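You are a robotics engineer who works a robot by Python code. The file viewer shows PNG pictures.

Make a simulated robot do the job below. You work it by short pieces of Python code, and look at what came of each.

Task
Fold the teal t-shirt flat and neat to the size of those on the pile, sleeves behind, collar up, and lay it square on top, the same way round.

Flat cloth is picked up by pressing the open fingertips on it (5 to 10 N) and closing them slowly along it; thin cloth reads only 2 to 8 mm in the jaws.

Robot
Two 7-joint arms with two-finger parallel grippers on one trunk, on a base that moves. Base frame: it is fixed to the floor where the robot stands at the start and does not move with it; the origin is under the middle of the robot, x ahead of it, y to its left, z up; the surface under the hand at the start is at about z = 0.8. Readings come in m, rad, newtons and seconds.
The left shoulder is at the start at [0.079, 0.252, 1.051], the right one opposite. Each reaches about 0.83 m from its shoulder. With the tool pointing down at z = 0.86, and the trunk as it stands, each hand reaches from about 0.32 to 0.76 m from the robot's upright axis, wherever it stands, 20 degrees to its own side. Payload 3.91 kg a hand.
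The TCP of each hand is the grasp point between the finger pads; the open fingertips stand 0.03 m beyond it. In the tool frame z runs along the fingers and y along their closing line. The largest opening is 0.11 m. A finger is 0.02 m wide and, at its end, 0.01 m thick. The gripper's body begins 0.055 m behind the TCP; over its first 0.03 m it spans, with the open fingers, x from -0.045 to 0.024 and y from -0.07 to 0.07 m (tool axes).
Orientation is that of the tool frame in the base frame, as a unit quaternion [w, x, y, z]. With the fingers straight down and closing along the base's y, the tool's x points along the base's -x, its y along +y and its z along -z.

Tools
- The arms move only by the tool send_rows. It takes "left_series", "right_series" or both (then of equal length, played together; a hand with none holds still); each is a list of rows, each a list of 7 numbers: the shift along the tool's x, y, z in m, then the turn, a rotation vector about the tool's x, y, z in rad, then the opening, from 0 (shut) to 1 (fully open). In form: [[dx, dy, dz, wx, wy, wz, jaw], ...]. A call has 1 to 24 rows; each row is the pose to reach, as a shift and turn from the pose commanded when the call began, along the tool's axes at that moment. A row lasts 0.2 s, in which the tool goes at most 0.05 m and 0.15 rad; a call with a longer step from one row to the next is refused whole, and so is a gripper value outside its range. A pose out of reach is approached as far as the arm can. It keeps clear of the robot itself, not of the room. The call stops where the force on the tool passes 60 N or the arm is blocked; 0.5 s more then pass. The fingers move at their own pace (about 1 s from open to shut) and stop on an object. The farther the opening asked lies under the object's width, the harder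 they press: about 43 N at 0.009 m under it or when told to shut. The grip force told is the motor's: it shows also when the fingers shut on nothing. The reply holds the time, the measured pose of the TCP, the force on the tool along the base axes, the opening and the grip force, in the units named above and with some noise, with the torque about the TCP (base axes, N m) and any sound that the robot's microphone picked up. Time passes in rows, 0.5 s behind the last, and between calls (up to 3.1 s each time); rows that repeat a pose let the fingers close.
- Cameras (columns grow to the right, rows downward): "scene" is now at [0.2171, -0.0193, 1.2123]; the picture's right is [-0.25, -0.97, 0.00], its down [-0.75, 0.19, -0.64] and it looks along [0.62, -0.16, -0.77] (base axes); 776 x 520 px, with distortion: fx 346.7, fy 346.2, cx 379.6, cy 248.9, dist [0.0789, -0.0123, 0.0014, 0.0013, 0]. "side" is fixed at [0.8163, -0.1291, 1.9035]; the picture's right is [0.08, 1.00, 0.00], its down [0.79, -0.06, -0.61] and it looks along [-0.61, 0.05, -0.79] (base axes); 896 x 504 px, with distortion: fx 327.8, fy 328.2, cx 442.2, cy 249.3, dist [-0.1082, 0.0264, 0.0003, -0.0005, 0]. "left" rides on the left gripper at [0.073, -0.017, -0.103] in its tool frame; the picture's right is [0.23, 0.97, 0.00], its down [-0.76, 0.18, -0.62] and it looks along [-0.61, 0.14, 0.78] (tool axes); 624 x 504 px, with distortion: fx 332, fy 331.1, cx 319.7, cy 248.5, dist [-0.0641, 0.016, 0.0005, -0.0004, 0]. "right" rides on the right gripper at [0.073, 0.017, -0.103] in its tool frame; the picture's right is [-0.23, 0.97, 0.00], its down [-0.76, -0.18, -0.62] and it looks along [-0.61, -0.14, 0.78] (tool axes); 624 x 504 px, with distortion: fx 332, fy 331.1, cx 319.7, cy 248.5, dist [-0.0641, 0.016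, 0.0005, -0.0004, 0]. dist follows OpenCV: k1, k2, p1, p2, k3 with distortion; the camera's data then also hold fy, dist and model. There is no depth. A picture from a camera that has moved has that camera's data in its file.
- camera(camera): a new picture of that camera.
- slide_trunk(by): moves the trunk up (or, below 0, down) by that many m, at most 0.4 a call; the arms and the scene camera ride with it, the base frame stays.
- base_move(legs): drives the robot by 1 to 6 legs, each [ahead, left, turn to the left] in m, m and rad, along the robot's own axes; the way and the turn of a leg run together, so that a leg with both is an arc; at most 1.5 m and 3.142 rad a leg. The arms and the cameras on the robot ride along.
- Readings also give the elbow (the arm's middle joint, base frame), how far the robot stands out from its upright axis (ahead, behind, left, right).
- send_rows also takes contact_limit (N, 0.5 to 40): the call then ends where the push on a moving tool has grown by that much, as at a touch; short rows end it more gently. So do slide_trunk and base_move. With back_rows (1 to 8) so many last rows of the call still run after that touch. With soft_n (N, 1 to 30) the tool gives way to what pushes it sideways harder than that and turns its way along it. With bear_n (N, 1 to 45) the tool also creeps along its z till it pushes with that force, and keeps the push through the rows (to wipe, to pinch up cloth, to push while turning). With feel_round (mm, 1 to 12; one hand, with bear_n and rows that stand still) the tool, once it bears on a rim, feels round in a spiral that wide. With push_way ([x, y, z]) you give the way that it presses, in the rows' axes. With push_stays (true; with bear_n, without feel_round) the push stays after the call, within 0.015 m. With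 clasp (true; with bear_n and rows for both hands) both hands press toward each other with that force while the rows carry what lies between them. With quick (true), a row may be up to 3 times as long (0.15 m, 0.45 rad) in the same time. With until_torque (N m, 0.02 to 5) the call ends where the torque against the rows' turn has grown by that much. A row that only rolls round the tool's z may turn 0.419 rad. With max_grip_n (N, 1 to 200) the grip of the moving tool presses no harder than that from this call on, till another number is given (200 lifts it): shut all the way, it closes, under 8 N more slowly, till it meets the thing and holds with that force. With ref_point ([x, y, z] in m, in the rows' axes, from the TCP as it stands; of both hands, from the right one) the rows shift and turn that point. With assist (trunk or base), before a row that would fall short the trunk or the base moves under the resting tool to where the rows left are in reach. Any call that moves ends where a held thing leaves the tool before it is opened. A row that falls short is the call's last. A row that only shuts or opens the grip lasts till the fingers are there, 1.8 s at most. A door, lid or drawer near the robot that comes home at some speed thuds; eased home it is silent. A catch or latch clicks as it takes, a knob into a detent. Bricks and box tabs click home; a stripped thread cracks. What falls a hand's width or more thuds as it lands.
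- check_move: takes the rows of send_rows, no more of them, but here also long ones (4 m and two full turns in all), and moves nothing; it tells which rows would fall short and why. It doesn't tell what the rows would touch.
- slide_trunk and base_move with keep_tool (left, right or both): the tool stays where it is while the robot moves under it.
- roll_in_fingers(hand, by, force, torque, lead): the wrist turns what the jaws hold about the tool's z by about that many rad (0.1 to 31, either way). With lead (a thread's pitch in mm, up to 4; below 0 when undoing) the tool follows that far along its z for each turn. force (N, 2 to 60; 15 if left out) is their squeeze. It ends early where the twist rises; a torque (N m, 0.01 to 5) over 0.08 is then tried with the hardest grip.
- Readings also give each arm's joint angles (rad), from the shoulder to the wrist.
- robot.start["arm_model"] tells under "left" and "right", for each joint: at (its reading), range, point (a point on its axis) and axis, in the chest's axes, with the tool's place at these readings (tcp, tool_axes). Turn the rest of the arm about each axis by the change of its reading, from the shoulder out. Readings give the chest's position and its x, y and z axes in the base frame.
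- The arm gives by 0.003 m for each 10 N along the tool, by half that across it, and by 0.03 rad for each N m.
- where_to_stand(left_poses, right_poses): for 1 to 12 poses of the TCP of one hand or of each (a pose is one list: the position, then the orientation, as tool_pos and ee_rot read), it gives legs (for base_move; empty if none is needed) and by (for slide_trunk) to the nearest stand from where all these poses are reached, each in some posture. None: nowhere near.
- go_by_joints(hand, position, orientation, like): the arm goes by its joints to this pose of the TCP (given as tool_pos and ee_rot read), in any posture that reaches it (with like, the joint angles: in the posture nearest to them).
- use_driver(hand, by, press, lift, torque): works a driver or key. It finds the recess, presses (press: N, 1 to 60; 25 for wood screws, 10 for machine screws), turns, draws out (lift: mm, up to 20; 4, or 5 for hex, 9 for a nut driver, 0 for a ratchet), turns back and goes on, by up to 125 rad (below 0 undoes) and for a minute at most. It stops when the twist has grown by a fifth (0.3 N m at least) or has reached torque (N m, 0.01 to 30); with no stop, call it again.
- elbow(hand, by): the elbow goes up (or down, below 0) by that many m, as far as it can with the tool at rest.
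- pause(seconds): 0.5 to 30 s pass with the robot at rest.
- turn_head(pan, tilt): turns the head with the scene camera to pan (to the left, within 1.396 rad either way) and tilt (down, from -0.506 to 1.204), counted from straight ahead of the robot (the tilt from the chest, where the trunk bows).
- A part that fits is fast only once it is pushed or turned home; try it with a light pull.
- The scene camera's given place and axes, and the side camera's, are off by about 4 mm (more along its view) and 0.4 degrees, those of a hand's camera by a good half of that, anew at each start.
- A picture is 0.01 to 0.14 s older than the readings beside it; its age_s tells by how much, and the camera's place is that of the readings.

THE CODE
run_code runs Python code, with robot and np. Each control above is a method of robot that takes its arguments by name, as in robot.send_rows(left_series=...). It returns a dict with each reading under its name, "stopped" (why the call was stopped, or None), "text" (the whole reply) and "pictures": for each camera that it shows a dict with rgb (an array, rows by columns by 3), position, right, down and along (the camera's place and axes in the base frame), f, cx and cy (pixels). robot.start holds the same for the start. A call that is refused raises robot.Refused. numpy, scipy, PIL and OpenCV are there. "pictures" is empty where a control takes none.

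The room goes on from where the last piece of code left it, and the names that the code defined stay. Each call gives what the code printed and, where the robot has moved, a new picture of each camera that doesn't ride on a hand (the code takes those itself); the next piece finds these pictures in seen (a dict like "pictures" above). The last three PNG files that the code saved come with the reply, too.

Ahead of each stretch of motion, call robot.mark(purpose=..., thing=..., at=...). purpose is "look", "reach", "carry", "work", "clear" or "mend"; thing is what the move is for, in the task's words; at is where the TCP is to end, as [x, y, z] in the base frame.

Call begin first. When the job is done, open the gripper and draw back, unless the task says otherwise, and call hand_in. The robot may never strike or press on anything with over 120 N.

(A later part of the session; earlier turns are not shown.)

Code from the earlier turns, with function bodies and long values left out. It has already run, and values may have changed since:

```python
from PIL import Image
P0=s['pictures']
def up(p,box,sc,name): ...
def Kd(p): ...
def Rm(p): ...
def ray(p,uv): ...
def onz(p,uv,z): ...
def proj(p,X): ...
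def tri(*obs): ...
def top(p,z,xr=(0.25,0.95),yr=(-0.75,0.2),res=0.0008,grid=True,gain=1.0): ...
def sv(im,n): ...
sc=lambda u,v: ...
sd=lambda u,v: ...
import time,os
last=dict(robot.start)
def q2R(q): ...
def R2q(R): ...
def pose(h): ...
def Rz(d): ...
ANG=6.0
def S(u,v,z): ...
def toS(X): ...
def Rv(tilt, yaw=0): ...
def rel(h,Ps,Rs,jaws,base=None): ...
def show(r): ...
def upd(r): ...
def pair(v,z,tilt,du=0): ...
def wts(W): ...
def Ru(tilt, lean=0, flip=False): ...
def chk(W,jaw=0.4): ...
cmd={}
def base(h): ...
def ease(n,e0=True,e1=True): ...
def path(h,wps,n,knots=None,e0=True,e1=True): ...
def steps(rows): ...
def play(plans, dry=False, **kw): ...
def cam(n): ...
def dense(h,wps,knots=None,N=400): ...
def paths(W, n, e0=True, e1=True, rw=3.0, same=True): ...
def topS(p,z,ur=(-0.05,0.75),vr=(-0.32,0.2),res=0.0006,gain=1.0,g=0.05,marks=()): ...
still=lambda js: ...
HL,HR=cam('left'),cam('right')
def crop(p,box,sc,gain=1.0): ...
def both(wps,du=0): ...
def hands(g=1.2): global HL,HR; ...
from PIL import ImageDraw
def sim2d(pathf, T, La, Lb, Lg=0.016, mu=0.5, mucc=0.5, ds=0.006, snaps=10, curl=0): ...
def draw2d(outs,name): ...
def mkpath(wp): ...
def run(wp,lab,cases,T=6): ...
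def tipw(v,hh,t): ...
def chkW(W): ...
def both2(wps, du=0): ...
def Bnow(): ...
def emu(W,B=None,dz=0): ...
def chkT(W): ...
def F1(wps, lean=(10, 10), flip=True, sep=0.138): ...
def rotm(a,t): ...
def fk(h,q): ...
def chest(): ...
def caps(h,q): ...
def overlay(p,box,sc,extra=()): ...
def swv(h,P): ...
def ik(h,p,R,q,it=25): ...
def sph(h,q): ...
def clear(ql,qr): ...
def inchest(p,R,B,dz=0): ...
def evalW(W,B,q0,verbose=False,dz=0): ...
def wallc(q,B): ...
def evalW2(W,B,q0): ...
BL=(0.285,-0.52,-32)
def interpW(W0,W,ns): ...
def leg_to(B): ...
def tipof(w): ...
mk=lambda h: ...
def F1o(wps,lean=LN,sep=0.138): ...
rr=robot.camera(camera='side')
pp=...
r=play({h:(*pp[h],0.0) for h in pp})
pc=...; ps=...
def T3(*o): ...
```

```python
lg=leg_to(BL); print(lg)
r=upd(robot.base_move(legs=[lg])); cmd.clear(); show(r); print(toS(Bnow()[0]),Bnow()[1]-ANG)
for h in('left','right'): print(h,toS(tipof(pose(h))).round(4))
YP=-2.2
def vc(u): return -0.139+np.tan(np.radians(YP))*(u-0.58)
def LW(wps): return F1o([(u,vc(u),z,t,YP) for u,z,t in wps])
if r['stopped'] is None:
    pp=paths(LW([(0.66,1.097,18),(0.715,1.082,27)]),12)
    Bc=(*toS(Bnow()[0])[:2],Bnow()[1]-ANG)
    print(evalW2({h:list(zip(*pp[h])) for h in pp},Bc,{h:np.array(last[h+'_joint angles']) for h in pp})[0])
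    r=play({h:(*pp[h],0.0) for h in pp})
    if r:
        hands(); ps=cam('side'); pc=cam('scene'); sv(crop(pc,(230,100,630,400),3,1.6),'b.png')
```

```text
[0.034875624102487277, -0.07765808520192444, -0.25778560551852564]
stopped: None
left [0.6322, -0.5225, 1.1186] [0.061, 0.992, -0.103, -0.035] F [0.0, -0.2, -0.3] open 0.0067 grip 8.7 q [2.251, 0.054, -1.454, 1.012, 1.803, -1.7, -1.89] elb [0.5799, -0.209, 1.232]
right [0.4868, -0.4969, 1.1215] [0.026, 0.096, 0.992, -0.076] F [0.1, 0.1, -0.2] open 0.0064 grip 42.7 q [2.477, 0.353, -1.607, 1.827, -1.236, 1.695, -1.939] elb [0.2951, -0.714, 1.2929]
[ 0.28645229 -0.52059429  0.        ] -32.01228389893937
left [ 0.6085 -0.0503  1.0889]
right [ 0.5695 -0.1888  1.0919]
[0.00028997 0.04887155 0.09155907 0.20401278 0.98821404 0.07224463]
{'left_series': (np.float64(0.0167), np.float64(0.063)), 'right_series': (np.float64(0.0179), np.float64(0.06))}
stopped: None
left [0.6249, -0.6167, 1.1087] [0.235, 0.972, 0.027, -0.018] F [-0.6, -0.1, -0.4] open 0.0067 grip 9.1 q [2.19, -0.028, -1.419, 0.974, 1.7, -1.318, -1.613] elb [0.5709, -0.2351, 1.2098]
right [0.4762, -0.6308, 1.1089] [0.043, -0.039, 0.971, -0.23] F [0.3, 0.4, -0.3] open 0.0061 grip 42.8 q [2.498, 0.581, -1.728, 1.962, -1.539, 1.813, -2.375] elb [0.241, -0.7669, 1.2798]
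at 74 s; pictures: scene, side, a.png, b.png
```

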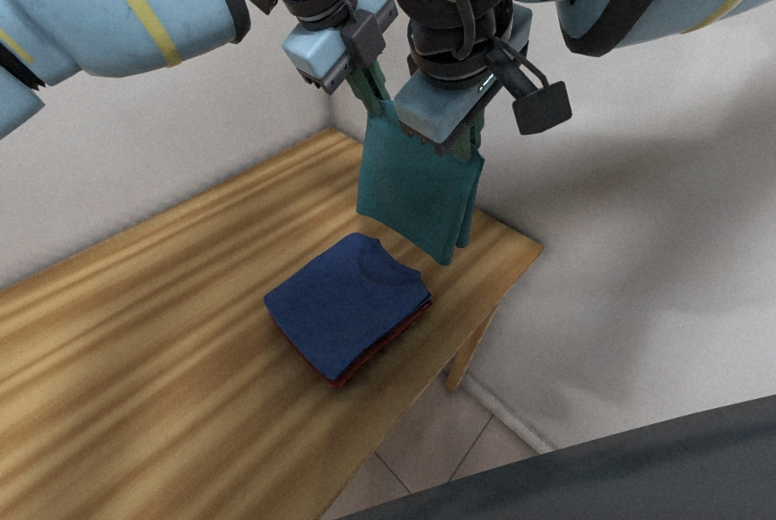

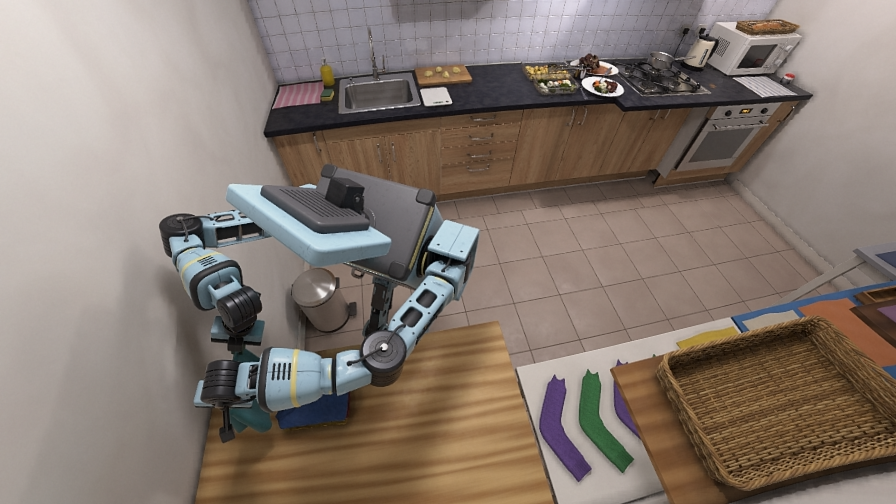

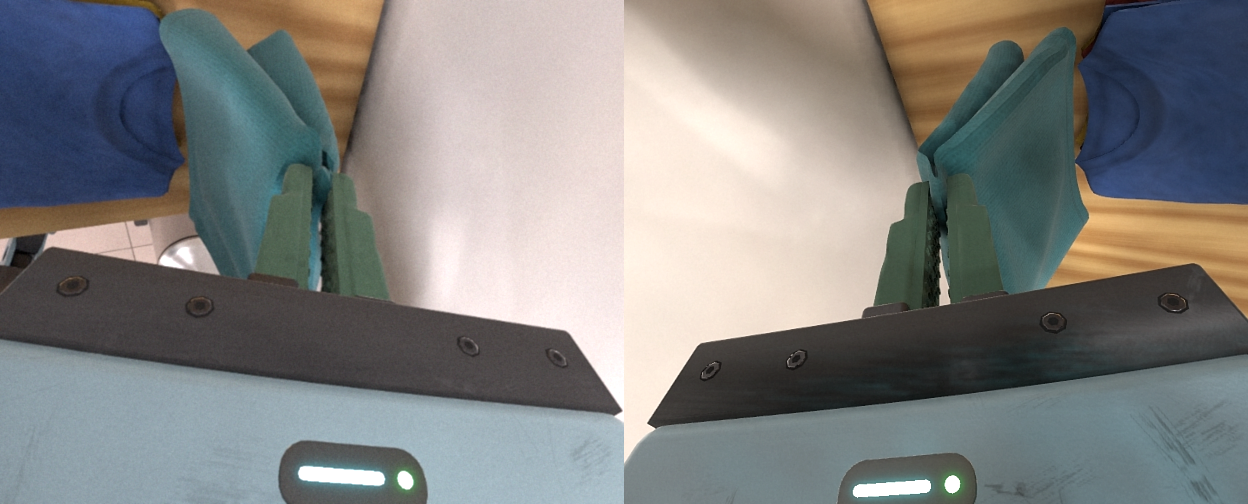

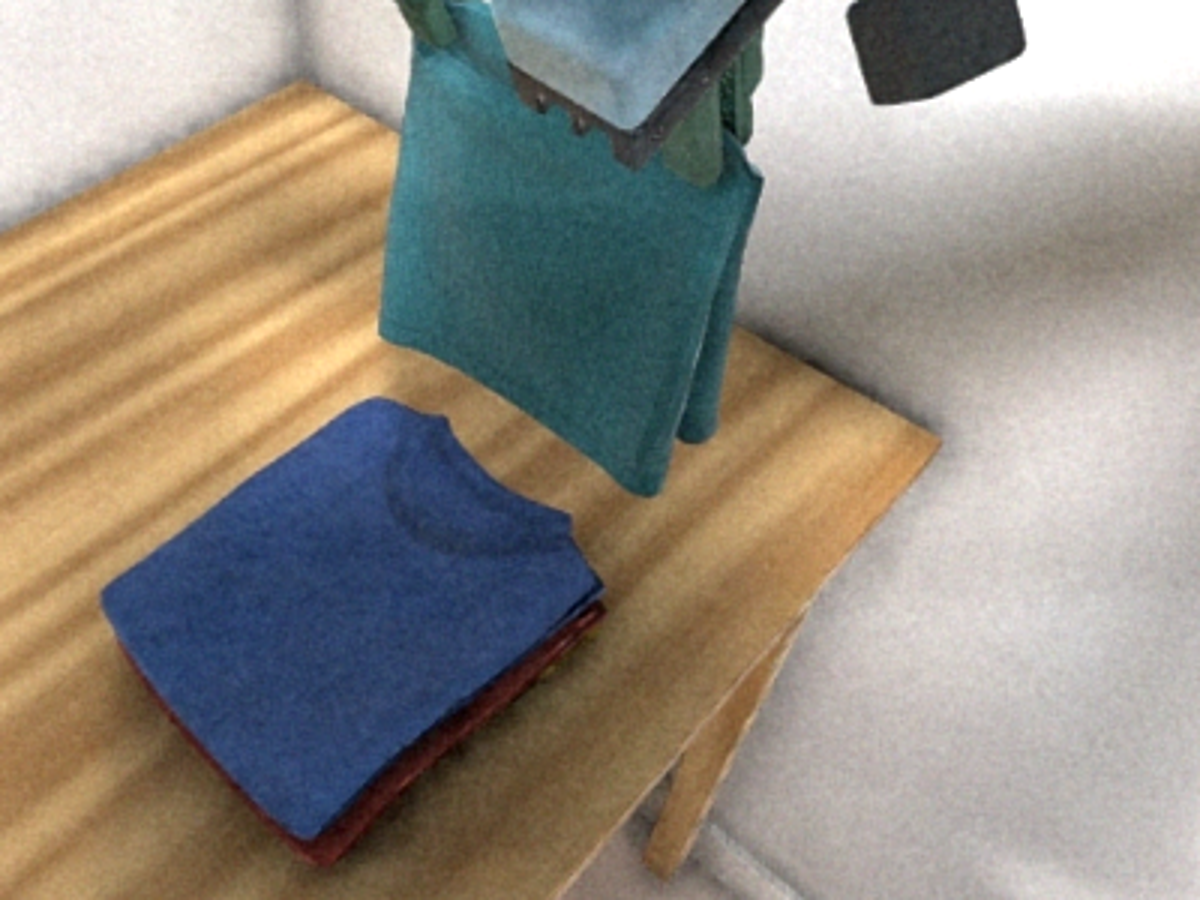

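```python
c3=lambda u,v:(230+(u+.5)/3-.5,100+(v+.5)/3-.5)
print('hem near',T3((HR,(1064-624,29)),(pc,c3(650,495))),T3((HL,(190,215)),(pc,c3(637,492))))
print('hem far',T3((HR,(1089-624,216)),(pc,c3(379,335))),T3((HL,(161,28)),(pc,c3(379,335))))
print('col near',T3((HR,(1004-624,41)),(pc,c3(700,443))))
print('pile collar tips',T3((HR,(1080-624,67)),(pc,c3(571,515))),T3((HR,(1076-624,161)),(pc,c3(446,417))),T3((HL,(186,161)),(pc,c3(571,515))))
for h in('left','right'): print(h,toS(tipof(pose(h))).round(4))
sv(np.hstack([topS(p,0.857,(0.44,0.78),(-0.28,-0.0),0.0007,1.5,0.02) for p in(pc,HR,HL)]),'c.png')
```

```text
hem near (array([ 0.687 , -0.2364,  0.9181]), [0.0006, 0.0006]) (array([ 0.688 , -0.2206,  0.8977]), [0.0094, 0.0094])
hem far (array([ 0.67  , -0.0698,  0.9208]), [0.004, 0.004]) (array([ 0.6763, -0.0465,  0.9015]), [0.009, 0.009])
col near (array([ 0.7307, -0.2352,  0.9179]), [0.001, 0.001])
pile collar tips (array([ 0.6859, -0.1943,  0.8634]), [0.0001, 0.0001]) (array([ 0.6914, -0.0978,  0.8612]), [0.0016, 0.0016]) (array([ 0.6924, -0.1848,  0.8432]), [0.0058, 0.0058])
left [ 0.7118 -0.0667  1.082 ]
right [ 0.7103 -0.2124  1.0822]
at 74 s; pictures: c.png
```

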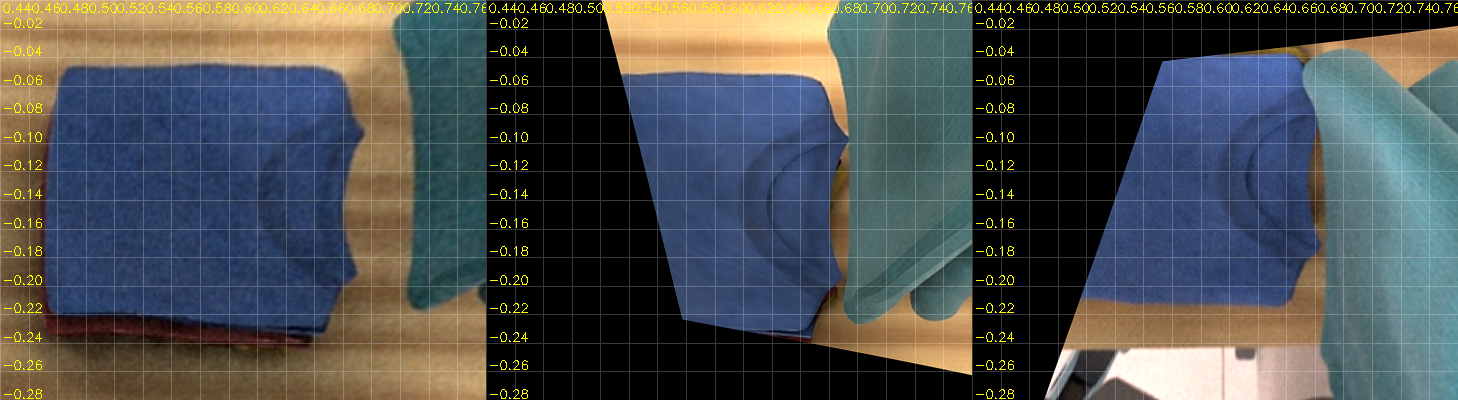

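```python
def vc(u): return -0.1375+np.tan(np.radians(YP))*(u-0.58)
W=LW([(0.726,1.040,27),(0.705,1.016,28),(0.66,1.007,30),(0.61,0.989,33),(0.555,0.951,38),(0.517,0.908,43),(0.496,0.878,45)])
pp=paths(W,24)
Bc=(*toS(Bnow()[0])[:2],Bnow()[1]-ANG)
m=evalW2({h:list(zip(*pp[h])) for h in pp},Bc,{h:np.array(last[h+'_joint angles']) for h in pp}); print(m)
r=play({h:(*pp[h],0.0) for h in pp})
if r:
    hands(1.4); ps=cam('side'); pc=cam('scene'); sv(crop(pc,(200,180,500,420),4,1.6),'b.png'); sv(crop(ps,(240,330,420,470),6,1.5),'c.png')
```

```text
(array([0.00026116, 0.04883112, 0.07253841, 0.12607484, 0.95845273, 0.06332225]), {'left': array([ 1.71233109,  0.86094377, -1.57767642,  2.01832082,  1.22504863, -0.66026585, -1.42765606]), 'right': array([ 2.12575951, -0.27535516, -2.00719213,  1.75685625, -1.68756394,  1.86886067, -1.67971582])})
{'left_series': (np.float64(0.0196), np.float64(0.028)), 'right_series': (np.float64(0.0196), np.float64(0.028))}
stopped: None
left [0.6109, -0.3906, 0.8997] [0.381, 0.924, 0.021, -0.011] F [-0.2, -0.2, -0.1] open 0.0067 grip 8.6 q [1.712, 0.85, -1.567, 2.016, 1.229, -0.674, -1.429] elb [0.6029, 0.0491, 1.0779]
right [0.4627, -0.4042, 0.8996] [0.046, -0.043, 0.923, -0.381] F [0.3, 0.1, 0.0] open 0.0061 grip 43.2 q [2.105, -0.257, -1.986, 1.766, -1.709, 1.901, -1.677] elb [0.405, -0.5478, 1.1661]
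at 82 s; pictures: scene, side, a.png, b.png, c.png
```

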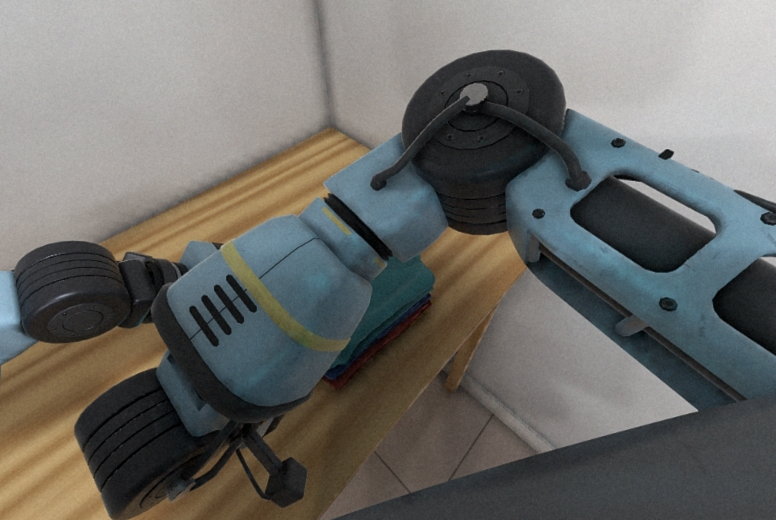

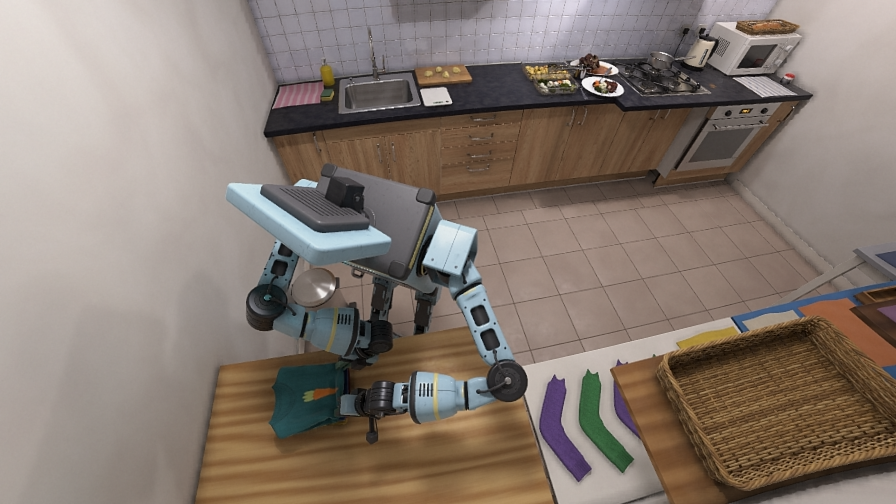

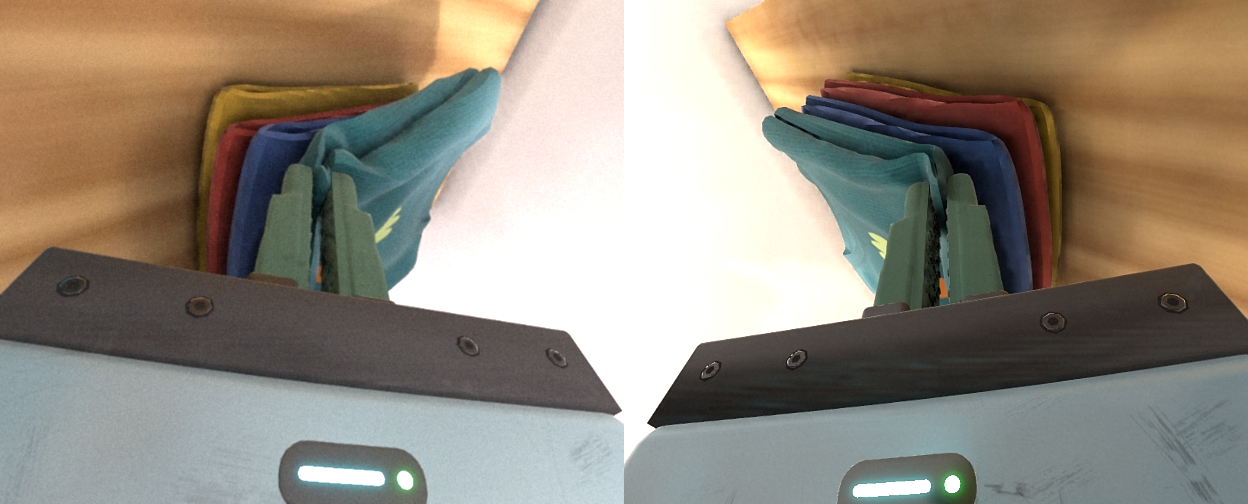

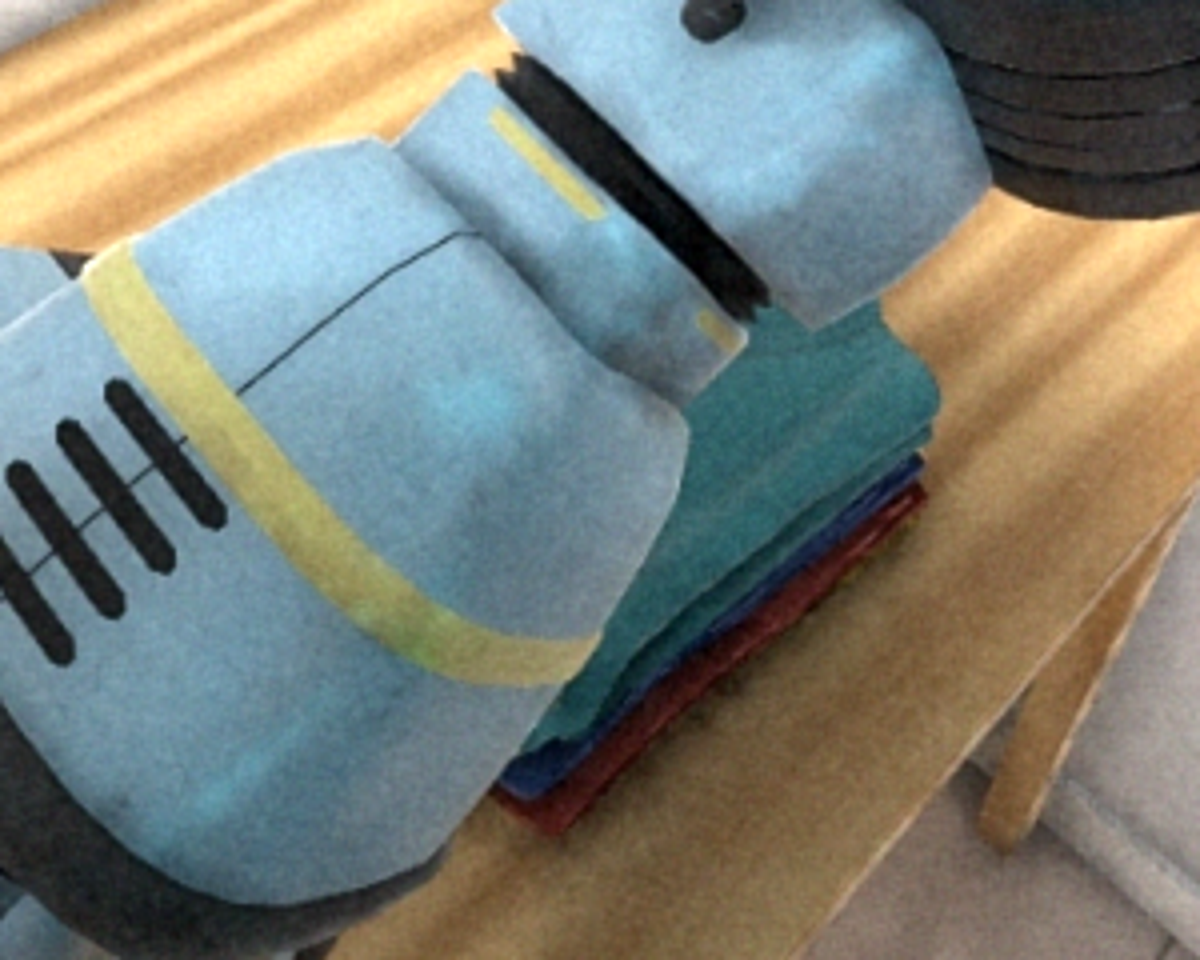

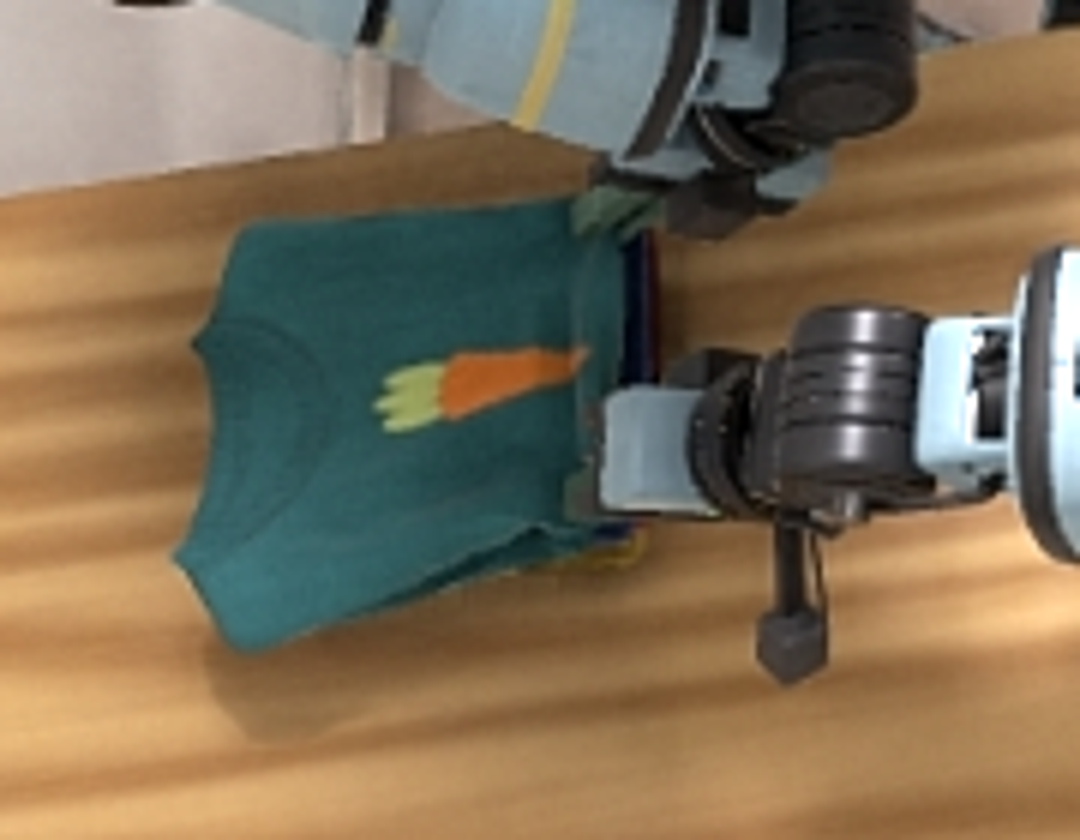

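```python
pile=[(0.474,-0.221),(0.484,-0.051),(0.676,-0.0535),(0.668,-0.231),(0.69,-0.192),(0.694,-0.092)]
sv(np.hstack([topS(ps,0.875,(0.43,0.77),(-0.28,0.03),0.0005,1.6,0.02,pile),topS(P0['side'],0.857,(0.43,0.77),(-0.28,0.03),0.0005,1.3,0.02,pile)]),'c.png')
sv(crop(HL,(190,40,520,300),4,1.6),'a.png'); sv(crop(HR,(120,50,450,310),4,1.7),'b.png')
```

```text
at 82 s; pictures: c.png, a.png, b.png
```

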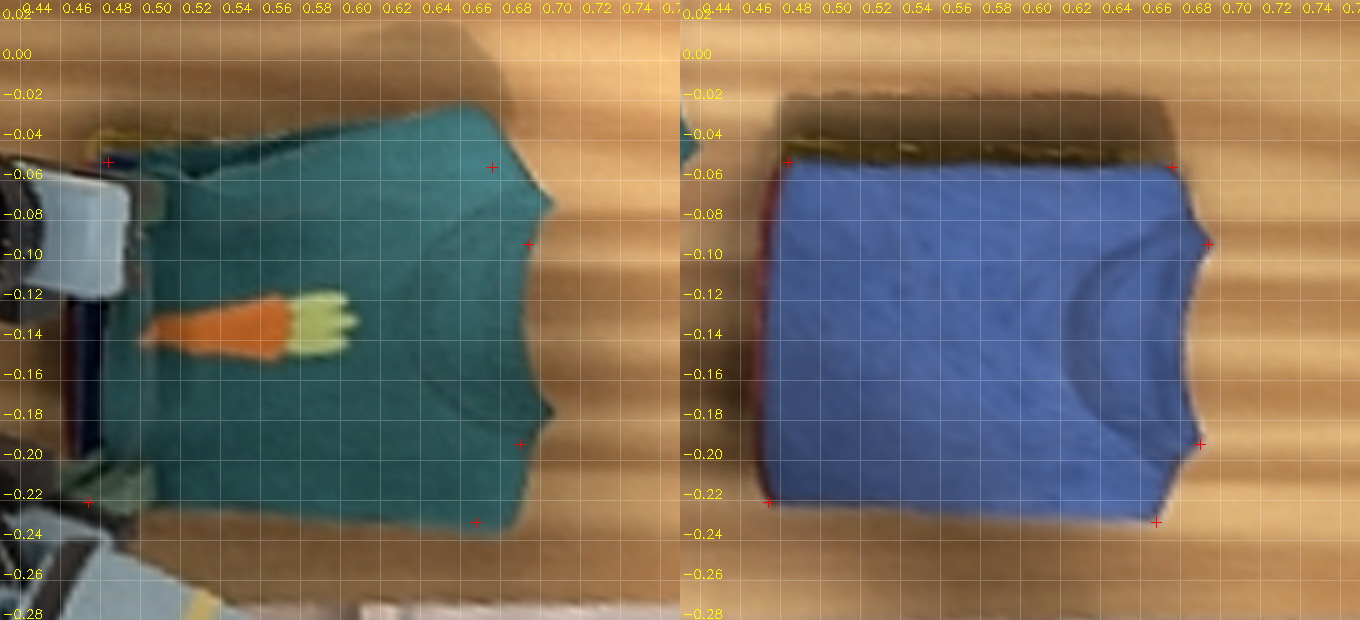

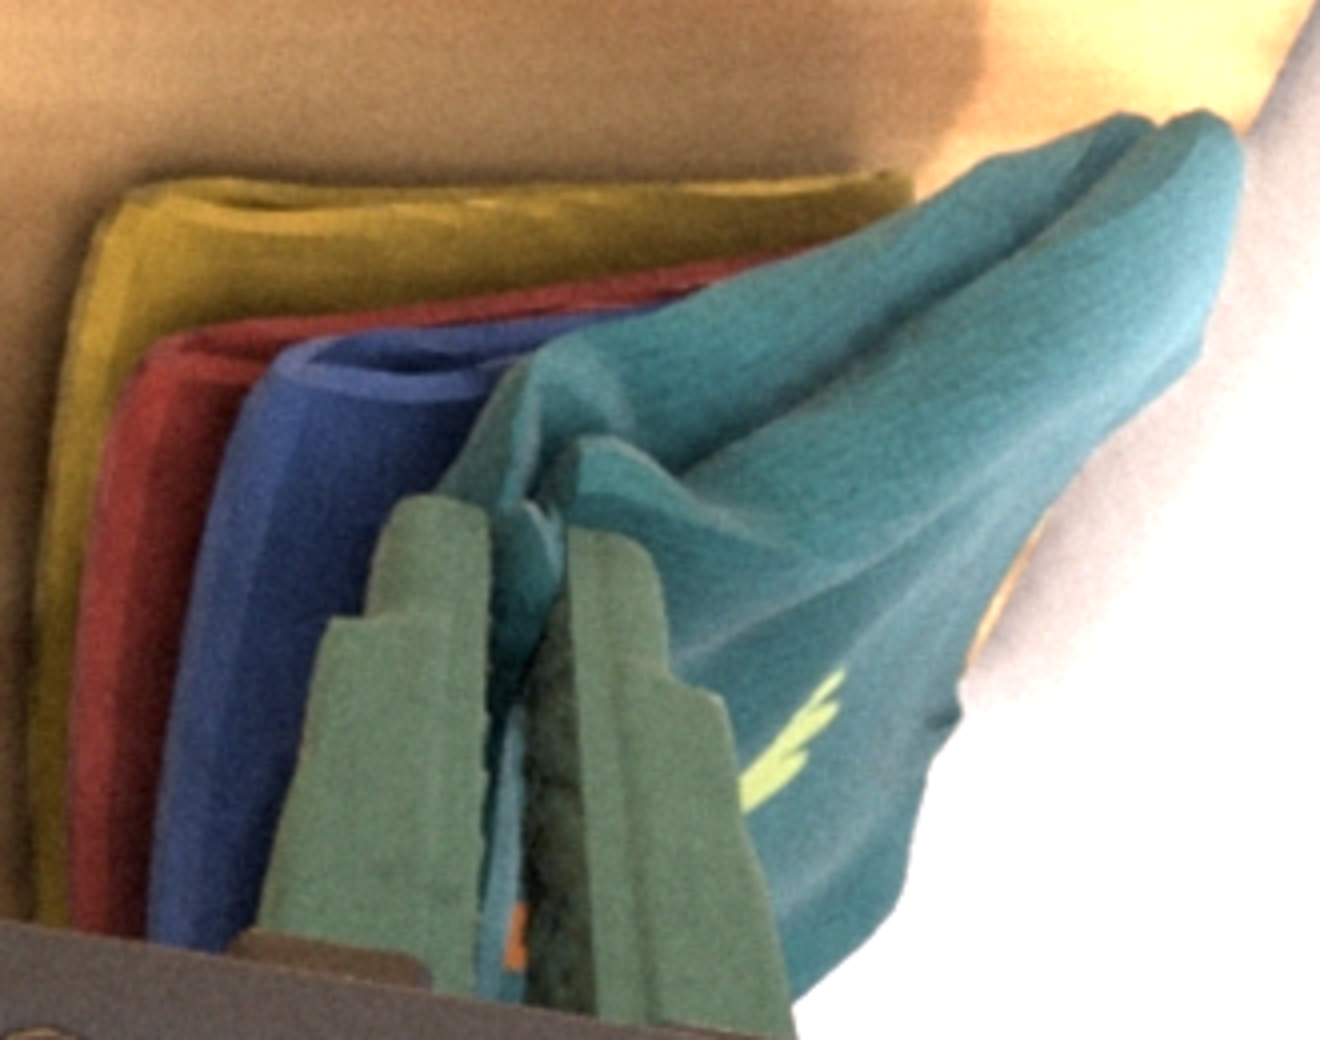

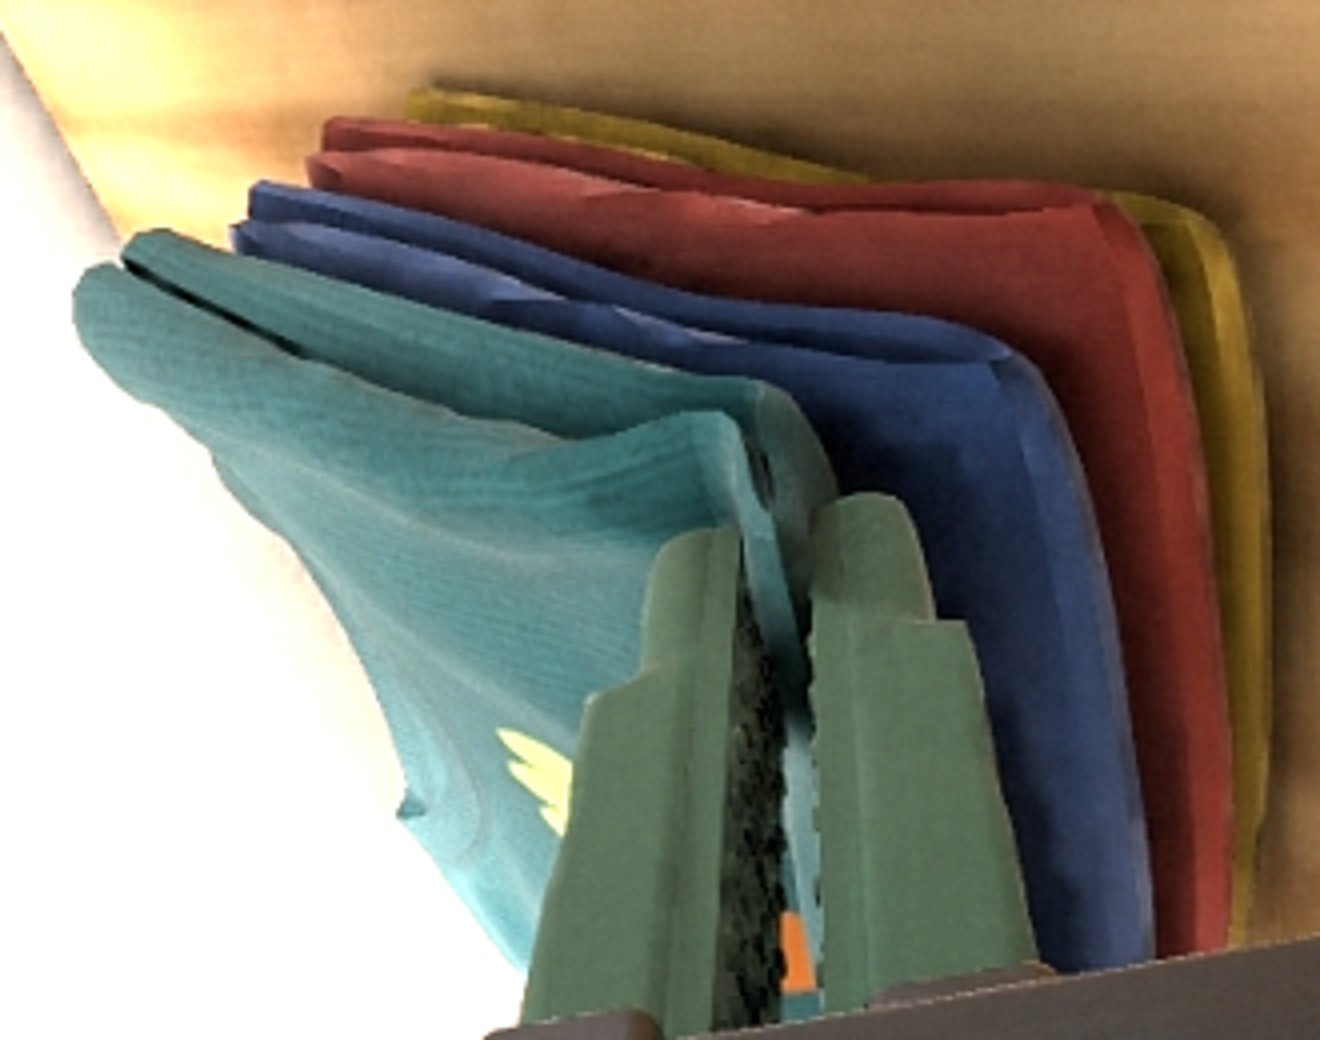

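```python
from scipy.spatial import cKDTree
import scipy.sparse as sp
class Half:
    def __init__(s,Lg=0.014,kshear=0.1,mn=-0.093,mf=0.075,sleeve=True,mu=0.6,ds=0.012):
        s.ds=ds; s.mu=mu; ns=19 if sleeve else 18; ms=(np.arange(45)-22)*ds; ss=np.arange(ns)*ds
        Sg,Mg=np.meshgrid(ss,ms,indexing='ij'); am=np.abs(Mg); U=Sg+0.209
        ins=am<=0.169
        if sleeve: ins=(ins|((U>0.245+np.maximum(0,am-0.204)*1.6)&(am<0.262)))&(U<0.452-np.maximum(0,am-0.055)*0.47)
        idx=-np.ones(ins.shape,int); idx[ins]=np.arange(ins.sum()); s.idx=idx; s.S=Sg[ins]; s.M=Mg[ins]; N=s.N=ins.sum()
        def pr(*offs):
            P=np.pad(idx,2,constant_values=-1); A=np.stack([P[2+a:2+a+idx.shape[0],2+b:2+b+idx.shape[1]].ravel() for a,b in offs],1); return A[(A>=0).all(1)]
        E1=np.vstack([pr((0,0),(1,0)),pr((0,0),(0,1))]); E2=np.vstack([pr((0,0),(1,1)),pr((1,0),(0,1))]); E=np.vstack([E1,E2])
        s.l0=np.r_[np.full(len(E1),ds),np.full(len(E2),ds*2**.5)]; s.k=np.r_[np.full(len(E1),6e5),np.full(len(E2),6e5*kshear)]
        mk=lambda A,w:sp.csr_matrix((np.tile(w,len(A)),(np.repeat(np.arange(len(A)),len(w)),A.ravel())),shape=(len(A),N))
        s.D=mk(E,[-1.,1]); s.DT=s.D.T.tocsr(); s.Q=pr((0,0),(1,0),(1,1),(0,1))
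        B=sp.vstack([mk(pr((-1,0),(0,0),(1,0)),[1.,-2,1]),mk(pr((0,-1),(0,0),(0,1)),[1.,-2,1]),mk(s.Q,[1.,-1,1,-1])*2**.5]); s.B=(B.T@B).tocsr(); s.kb=9.81*Lg**3/ds**4
        r=0.002; m=s.M; v=np.where(m>mf,2*mf-m,np.where(m<mn,2*mn-m,m))-(mn+mf)/2; fl=(m>mf+0.003)|(m<mn-0.003); s.fl=fl
        a=np.where(fl,0.002,0.006); s.top=idx[0][idx[0]>=0]; s.row1=idx[1][idx[0]>=0]; a[s.top]=0
        s.X=np.c_[a,v,-s.S-np.where(fl,0.003,0)]; s.V=np.zeros((N,3)); s.fix=np.zeros(N,bool); s.w=mf-mn
    def clamp(s,cn,cf,depth=0.026):
        s.g=[np.nonzero((np.abs(s.X[:,1]-c)<0.0125)&(s.X[:,2]>-depth-0.003))[0] for c in(cn,cf)]
        s.fix[:]=False
        for g in s.g:
            s.fix[g]=True; s.X[g,0]=np.where(s.S[g]==0,0,np.where(s.fl[g],0.0015,0.0045))
    def run(s,T,gf,mv=None,damp=5):
        dt=5e-4; n=int(T/dt); X,V=s.X,s.V; X0=X.copy()
        for it in range(n):
            if it%10==0:
                Qp=X[s.Q]; C=Qp.mean(1); dd,jj=cKDTree(C).query(X,k=7,distance_upper_bound=0.0125); I,K=np.nonzero(np.isfinite(dd)); J=jj[I,K]
                ok=(np.abs(s.M[I]-s.M[s.Q[J]].mean(1))>0.02)&(s.fl[I]!=s.fl[s.Q[J,0]]); I=I[ok]; J=J[ok]
                e1=(Qp[J,1]+Qp[J,2]-Qp[J,0]-Qp[J,3])/2; e2=(Qp[J,3]+Qp[J,2]-Qp[J,0]-Qp[J,1])/2; d=X[I]-C[J]
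                a=(d*e1).sum(1)/(e1*e1).sum(1)+.5; b=(d*e2).sum(1)/(e2*e2).sum(1)+.5; nn=np.cross(e2,e1); nn/=np.linalg.norm(nn,axis=1)[:,None]
                ok=(a>=0)&(a<1)&(b>=0)&(b<1)&((d*nn).sum(1)>-0.005); I,J,a,b,nn=I[ok],J[ok],a[ok],b[ok],nn[ok]
                Cm=sp.csr_matrix((np.c_[np.ones(len(I)),-(1-a)*(1-b),-a*(1-b),-a*b,-(1-a)*b].ravel(),(np.repeat(np.arange(len(I)),5),np.c_[I,s.Q[J]].ravel())),shape=(len(I),s.N)); CT=Cm.T.tocsr(); g=np.array(gf(it/n))
            d=s.D@X; l=np.sqrt((d*d).sum(1)); F=g-s.DT@(((s.k*(l-s.l0)+40*((s.D@V)*d).sum(1)/l)/l)[:,None]*d)-s.kb*(s.B@X)-damp*V
            F[s.row1,0]-=2*s.kb*X[s.row1,0]*0
            fn=np.maximum(0,0.003-((Cm@X)*nn).sum(1))*1e5; vr=Cm@V; vt=vr-(vr*nn).sum(1)[:,None]*nn; sv_=np.sqrt((vt*vt).sum(1))+1e-9
            F+=CT@(fn[:,None]*nn-(np.minimum(400*sv_,s.mu*fn)/sv_)[:,None]*vt)
            V+=dt*F; pen=np.maximum(0,(0.0015-X[:,0])/dt-V[:,0]); pen[s.top]=0; V[:,0]+=pen
            t=np.hypot(V[:,1],V[:,2])+1e-12; V[:,1:]*=np.maximum(0,1-s.mu*pen/t)[:,None]; V[s.top,0]=0; V[s.fix]=0; X+=dt*V
            if mv:
                for k,gi in enumerate(s.g): X[gi]=mv(k,(it+1)/n,X0[gi])
    def rep(s):
        e=s.S>s.S.max()-0.035; return 'end %.3f..%.3f w %.3f thick %.3f sag %.3f'%(s.X[e,1].min(),s.X[e,1].max(),np.ptp(s.X[e,1]),s.X[:,0].max(),-s.X[s.top,2].min())
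    def hang(s,T=1.6): s.run(T,lambda t:(-9.81*np.cos(min(1,t*2)*np.pi/2),0,-9.81*np.sin(min(1,t*2)*np.pi/2)))
    def lay(s,T=1.5,mv=None): s.run(T,lambda t:(-9.81*np.sin(min(1,t*1.4)*np.pi/2),0,-9.81*np.cos(min(1,t*1.4)*np.pi/2)),mv)
def trial(ins=(0.017,0.017),**kw):
    H=Half(**kw); H.clamp(-H.w/2+ins[0],H.w/2-ins[1]); H.run(0.4,lambda t:(-9.81,0,0)); a=H.rep(); H.hang(); b=H.rep(); H.Xh=H.X.copy(); H.lay(); print(ins,kw,'\n   flat',a,'| hang',b,'| laid',H.rep()); return H
t0=time.time()
Hs=[trial(Lg=Lg,kshear=ks,sleeve=True) for Lg in(0.011,0.016) for ks in(0.01,0.2)]
print(time.time()-t0)
def drawH(Hs,name):
    im=Image.new('RGB',(360*len(Hs),640),'white'); D=ImageDraw.Draw(im)
    for k,H in enumerate(Hs):
        for q in H.Q:
            col=(220,0,0) if H.fl[q].all() else (0,0,220)
            D.polygon([(k*360+180+H.X[i,1]*1500,20-H.X[i,2]*1500) for i in q],outline=col)
            D.polygon([(k*360+180+H.Xh[i,1]*1500,600-H.Xh[i,0]*1500) for i in q],outline=col)
    im.save(name)
drawH(Hs,'a.png')
```

```text
(0.017, 0.017) {'Lg': 0.011, 'kshear': 0.01, 'sleeve': True} 
   flat end -0.083..0.086 w 0.169 thick 0.012 sag 0.011 | hang end -0.121..0.128 w 0.249 thick 0.043 sag 0.067 | laid end -0.126..0.137 w 0.263 thick 0.013 sag 0.067
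(0.017, 0.017) {'Lg': 0.011, 'kshear': 0.2, 'sleeve': True} 
   flat end -0.085..0.081 w 0.166 thick 0.014 sag 0.004 | hang end -0.104..0.114 w 0.217 thick 0.028 sag 0.034 | laid end -0.111..0.116 w 0.227 thick 0.015 sag 0.034
(0.017, 0.017) {'Lg': 0.016, 'kshear': 0.01, 'sleeve': True} 
   flat end -0.083..0.086 w 0.169 thick 0.011 sag 0.011 | hang end -0.117..0.130 w 0.247 thick 0.044 sag 0.068 | laid end -0.123..0.139 w 0.261 thick 0.014 sag 0.067
(0.017, 0.017) {'Lg': 0.016, 'kshear': 0.2, 'sleeve': True} 
   flat end -0.085..0.083 w 0.168 thick 0.013 sag 0.004 | hang end -0.101..0.114 w 0.215 thick 0.036 sag 0.036 | laid end -0.109..0.117 w 0.226 thick 0.016 sag 0.035
14.093689441680908
at 82 s; pictures: a.png
```

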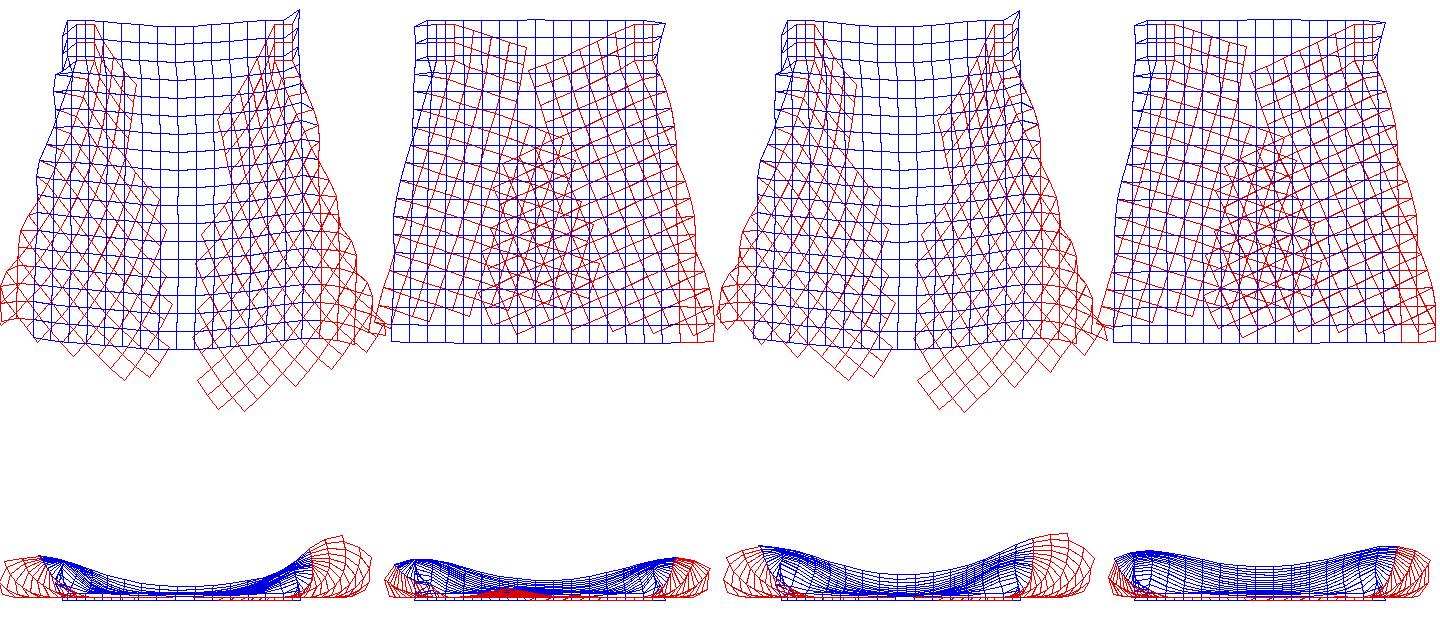

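```python
import copy
t0=time.time()
KW=dict(Lg=0.016,kshear=0.8)
H0=trial(**KW); H0h=trial(sleeve=False,**KW)
def leanmv(deg,dv=0):
    def mv(k,t,X0):
        sg=1 if k==0 else -1; t=min(1,t*1.5); a=np.radians(deg)*t*sg; c=np.array([0,X0[:,1].mean(),-0.024]); d=X0-c
        return c+np.c_[d[:,0],d[:,1]*np.cos(a)-d[:,2]*np.sin(a)+sg*dv*t,d[:,1]*np.sin(a)+d[:,2]*np.cos(a)]
    return mv
G=lambda t:(0,0,-9.81); out=[]
for nm,deg,dv in(('lean20',20,0),('lean35',35,0),('conv',0,0.03),('lean+conv',25,0.025)):
    H=copy.deepcopy(H0); H.hang(); H.run(1.5,G,leanmv(deg,dv)); b=H.rep(); H.Xh=H.X.copy(); H.lay(); c=H.rep(); H.run(1.2,lambda t:(-9.81,0,0),leanmv(-deg,-dv)); print(nm,'| hang',b,'| laid',c,'| back',H.rep()); out.append(H)
drawH(out,'a.png'); print(time.time()-t0)
```

```text
(0.017, 0.017) {'Lg': 0.016, 'kshear': 0.8} 
   flat end -0.087..0.080 w 0.167 thick 0.015 sag 0.005 | hang end -0.093..0.102 w 0.195 thick 0.035 sag 0.025 | laid end -0.099..0.107 w 0.205 thick 0.016 sag 0.024
(0.017, 0.017) {'sleeve': False, 'Lg': 0.016, 'kshear': 0.8} 
   flat end -0.087..0.080 w 0.167 thick 0.015 sag 0.004 | hang end -0.080..0.086 w 0.167 thick 0.036 sag 0.015 | laid end -0.086..0.092 w 0.177 thick 0.014 sag 0.014
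lean20 | hang end -0.081..0.098 w 0.178 thick 0.044 sag 0.019 | laid end -0.096..0.111 w 0.207 thick 0.024 sag 0.018 | back end -0.097..0.110 w 0.207 thick 0.024 sag 0.020
lean35 | hang end -0.075..0.094 w 0.169 thick 0.053 sag 0.016 | laid end -0.093..0.113 w 0.206 thick 0.028 sag 0.016 | back end -0.094..0.112 w 0.206 thick 0.027 sag 0.026
conv | hang end -0.061..0.072 w 0.133 thick 0.042 sag 0.023 | laid end -0.065..0.077 w 0.141 thick 0.019 sag 0.021 | back end -0.037..0.066 w 0.102 thick 0.021 sag 0.005
lean+conv | hang end -0.064..0.064 w 0.128 thick 0.074 sag 0.019 | laid end -0.058..0.038 w 0.096 thick 0.034 sag 0.015 | back end -0.059..0.027 w 0.086 thick 0.027 sag 0.009
29.60835886001587
at 82 s; pictures: a.png
```

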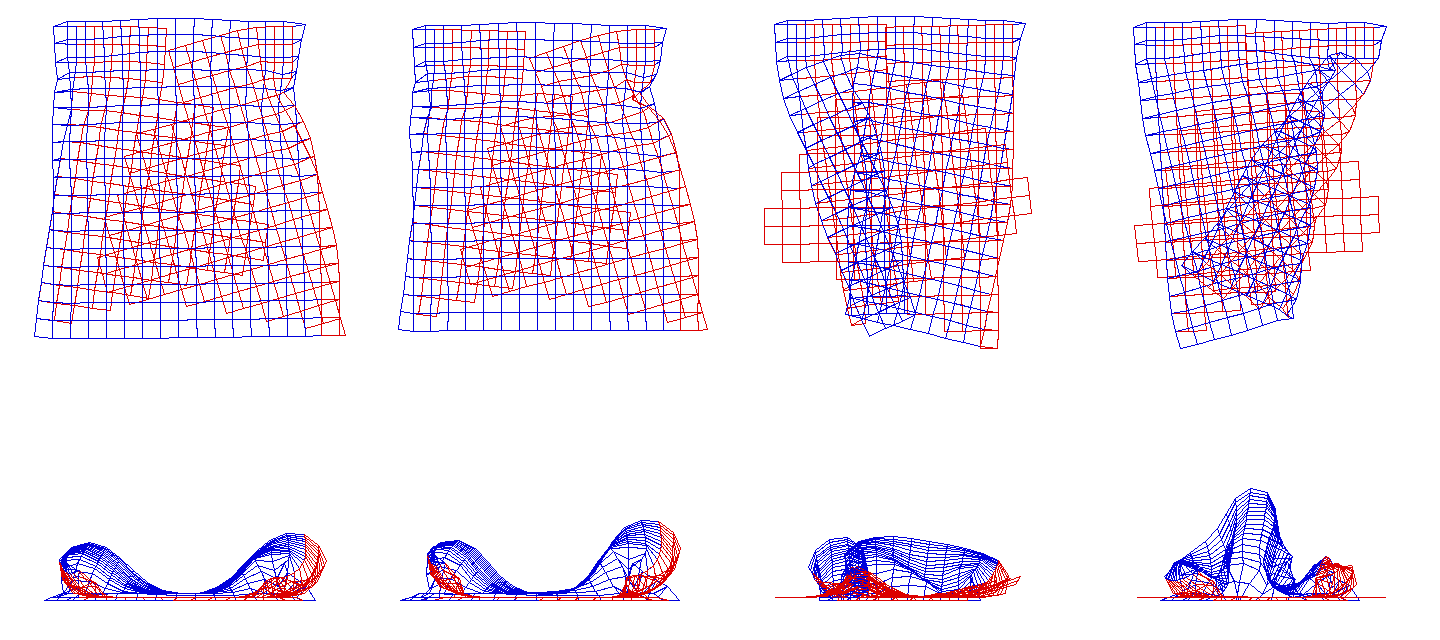

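```python
t0=time.time(); out=[]
for ins in((0.035,0.05),(0.05,0.06)):
    out.append(trial(ins,**KW))
for ins,dep in(((0.05,0.06),0.036),((0.058,0.072),0.04)):
    for Hb in(H0,H0h):
        H=copy.deepcopy(Hb); H.clamp(-H.w/2+ins[0],H.w/2-ins[1],dep); H.run(0.4,lambda t:(-9.81,0,0)); H.hang(); b=H.rep(); H.Xh=H.X.copy(); H.lay(); print('regrip',ins,[int(H.fl[g].sum()) for g in H.g],'| hang',b,'| laid',H.rep())
        if Hb is H0: out.append(H)
drawH(out,'b.png'); print(time.time()-t0)
```

```text
(0.035, 0.05) {'Lg': 0.016, 'kshear': 0.8} 
   flat end -0.087..0.081 w 0.167 thick 0.013 sag 0.004 | hang end -0.086..0.080 w 0.166 thick 0.037 sag 0.008 | laid end -0.095..0.091 w 0.186 thick 0.014 sag 0.008
(0.05, 0.06) {'Lg': 0.016, 'kshear': 0.8} 
   flat end -0.086..0.081 w 0.167 thick 0.013 sag 0.004 | hang end -0.079..0.076 w 0.155 thick 0.037 sag 0.005 | laid end -0.087..0.084 w 0.171 thick 0.013 sag 0.005
regrip (0.05, 0.06) [7, 6] | hang end -0.089..0.097 w 0.186 thick 0.039 sag 0.024 | laid end -0.099..0.103 w 0.202 thick 0.015 sag 0.024
regrip (0.05, 0.06) [7, 6] | hang end -0.076..0.080 w 0.156 thick 0.038 sag 0.014 | laid end -0.087..0.092 w 0.178 thick 0.013 sag 0.014
regrip (0.058, 0.072) [6, 6] | hang end -0.086..0.092 w 0.178 thick 0.041 sag 0.024 | laid end -0.101..0.102 w 0.203 thick 0.015 sag 0.024
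regrip (0.058, 0.072) [8, 6] | hang end -0.072..0.076 w 0.149 thick 0.041 sag 0.014 | laid end -0.088..0.091 w 0.179 thick 0.013 sag 0.014
19.193884134292603
at 82 s; pictures: b.png
```

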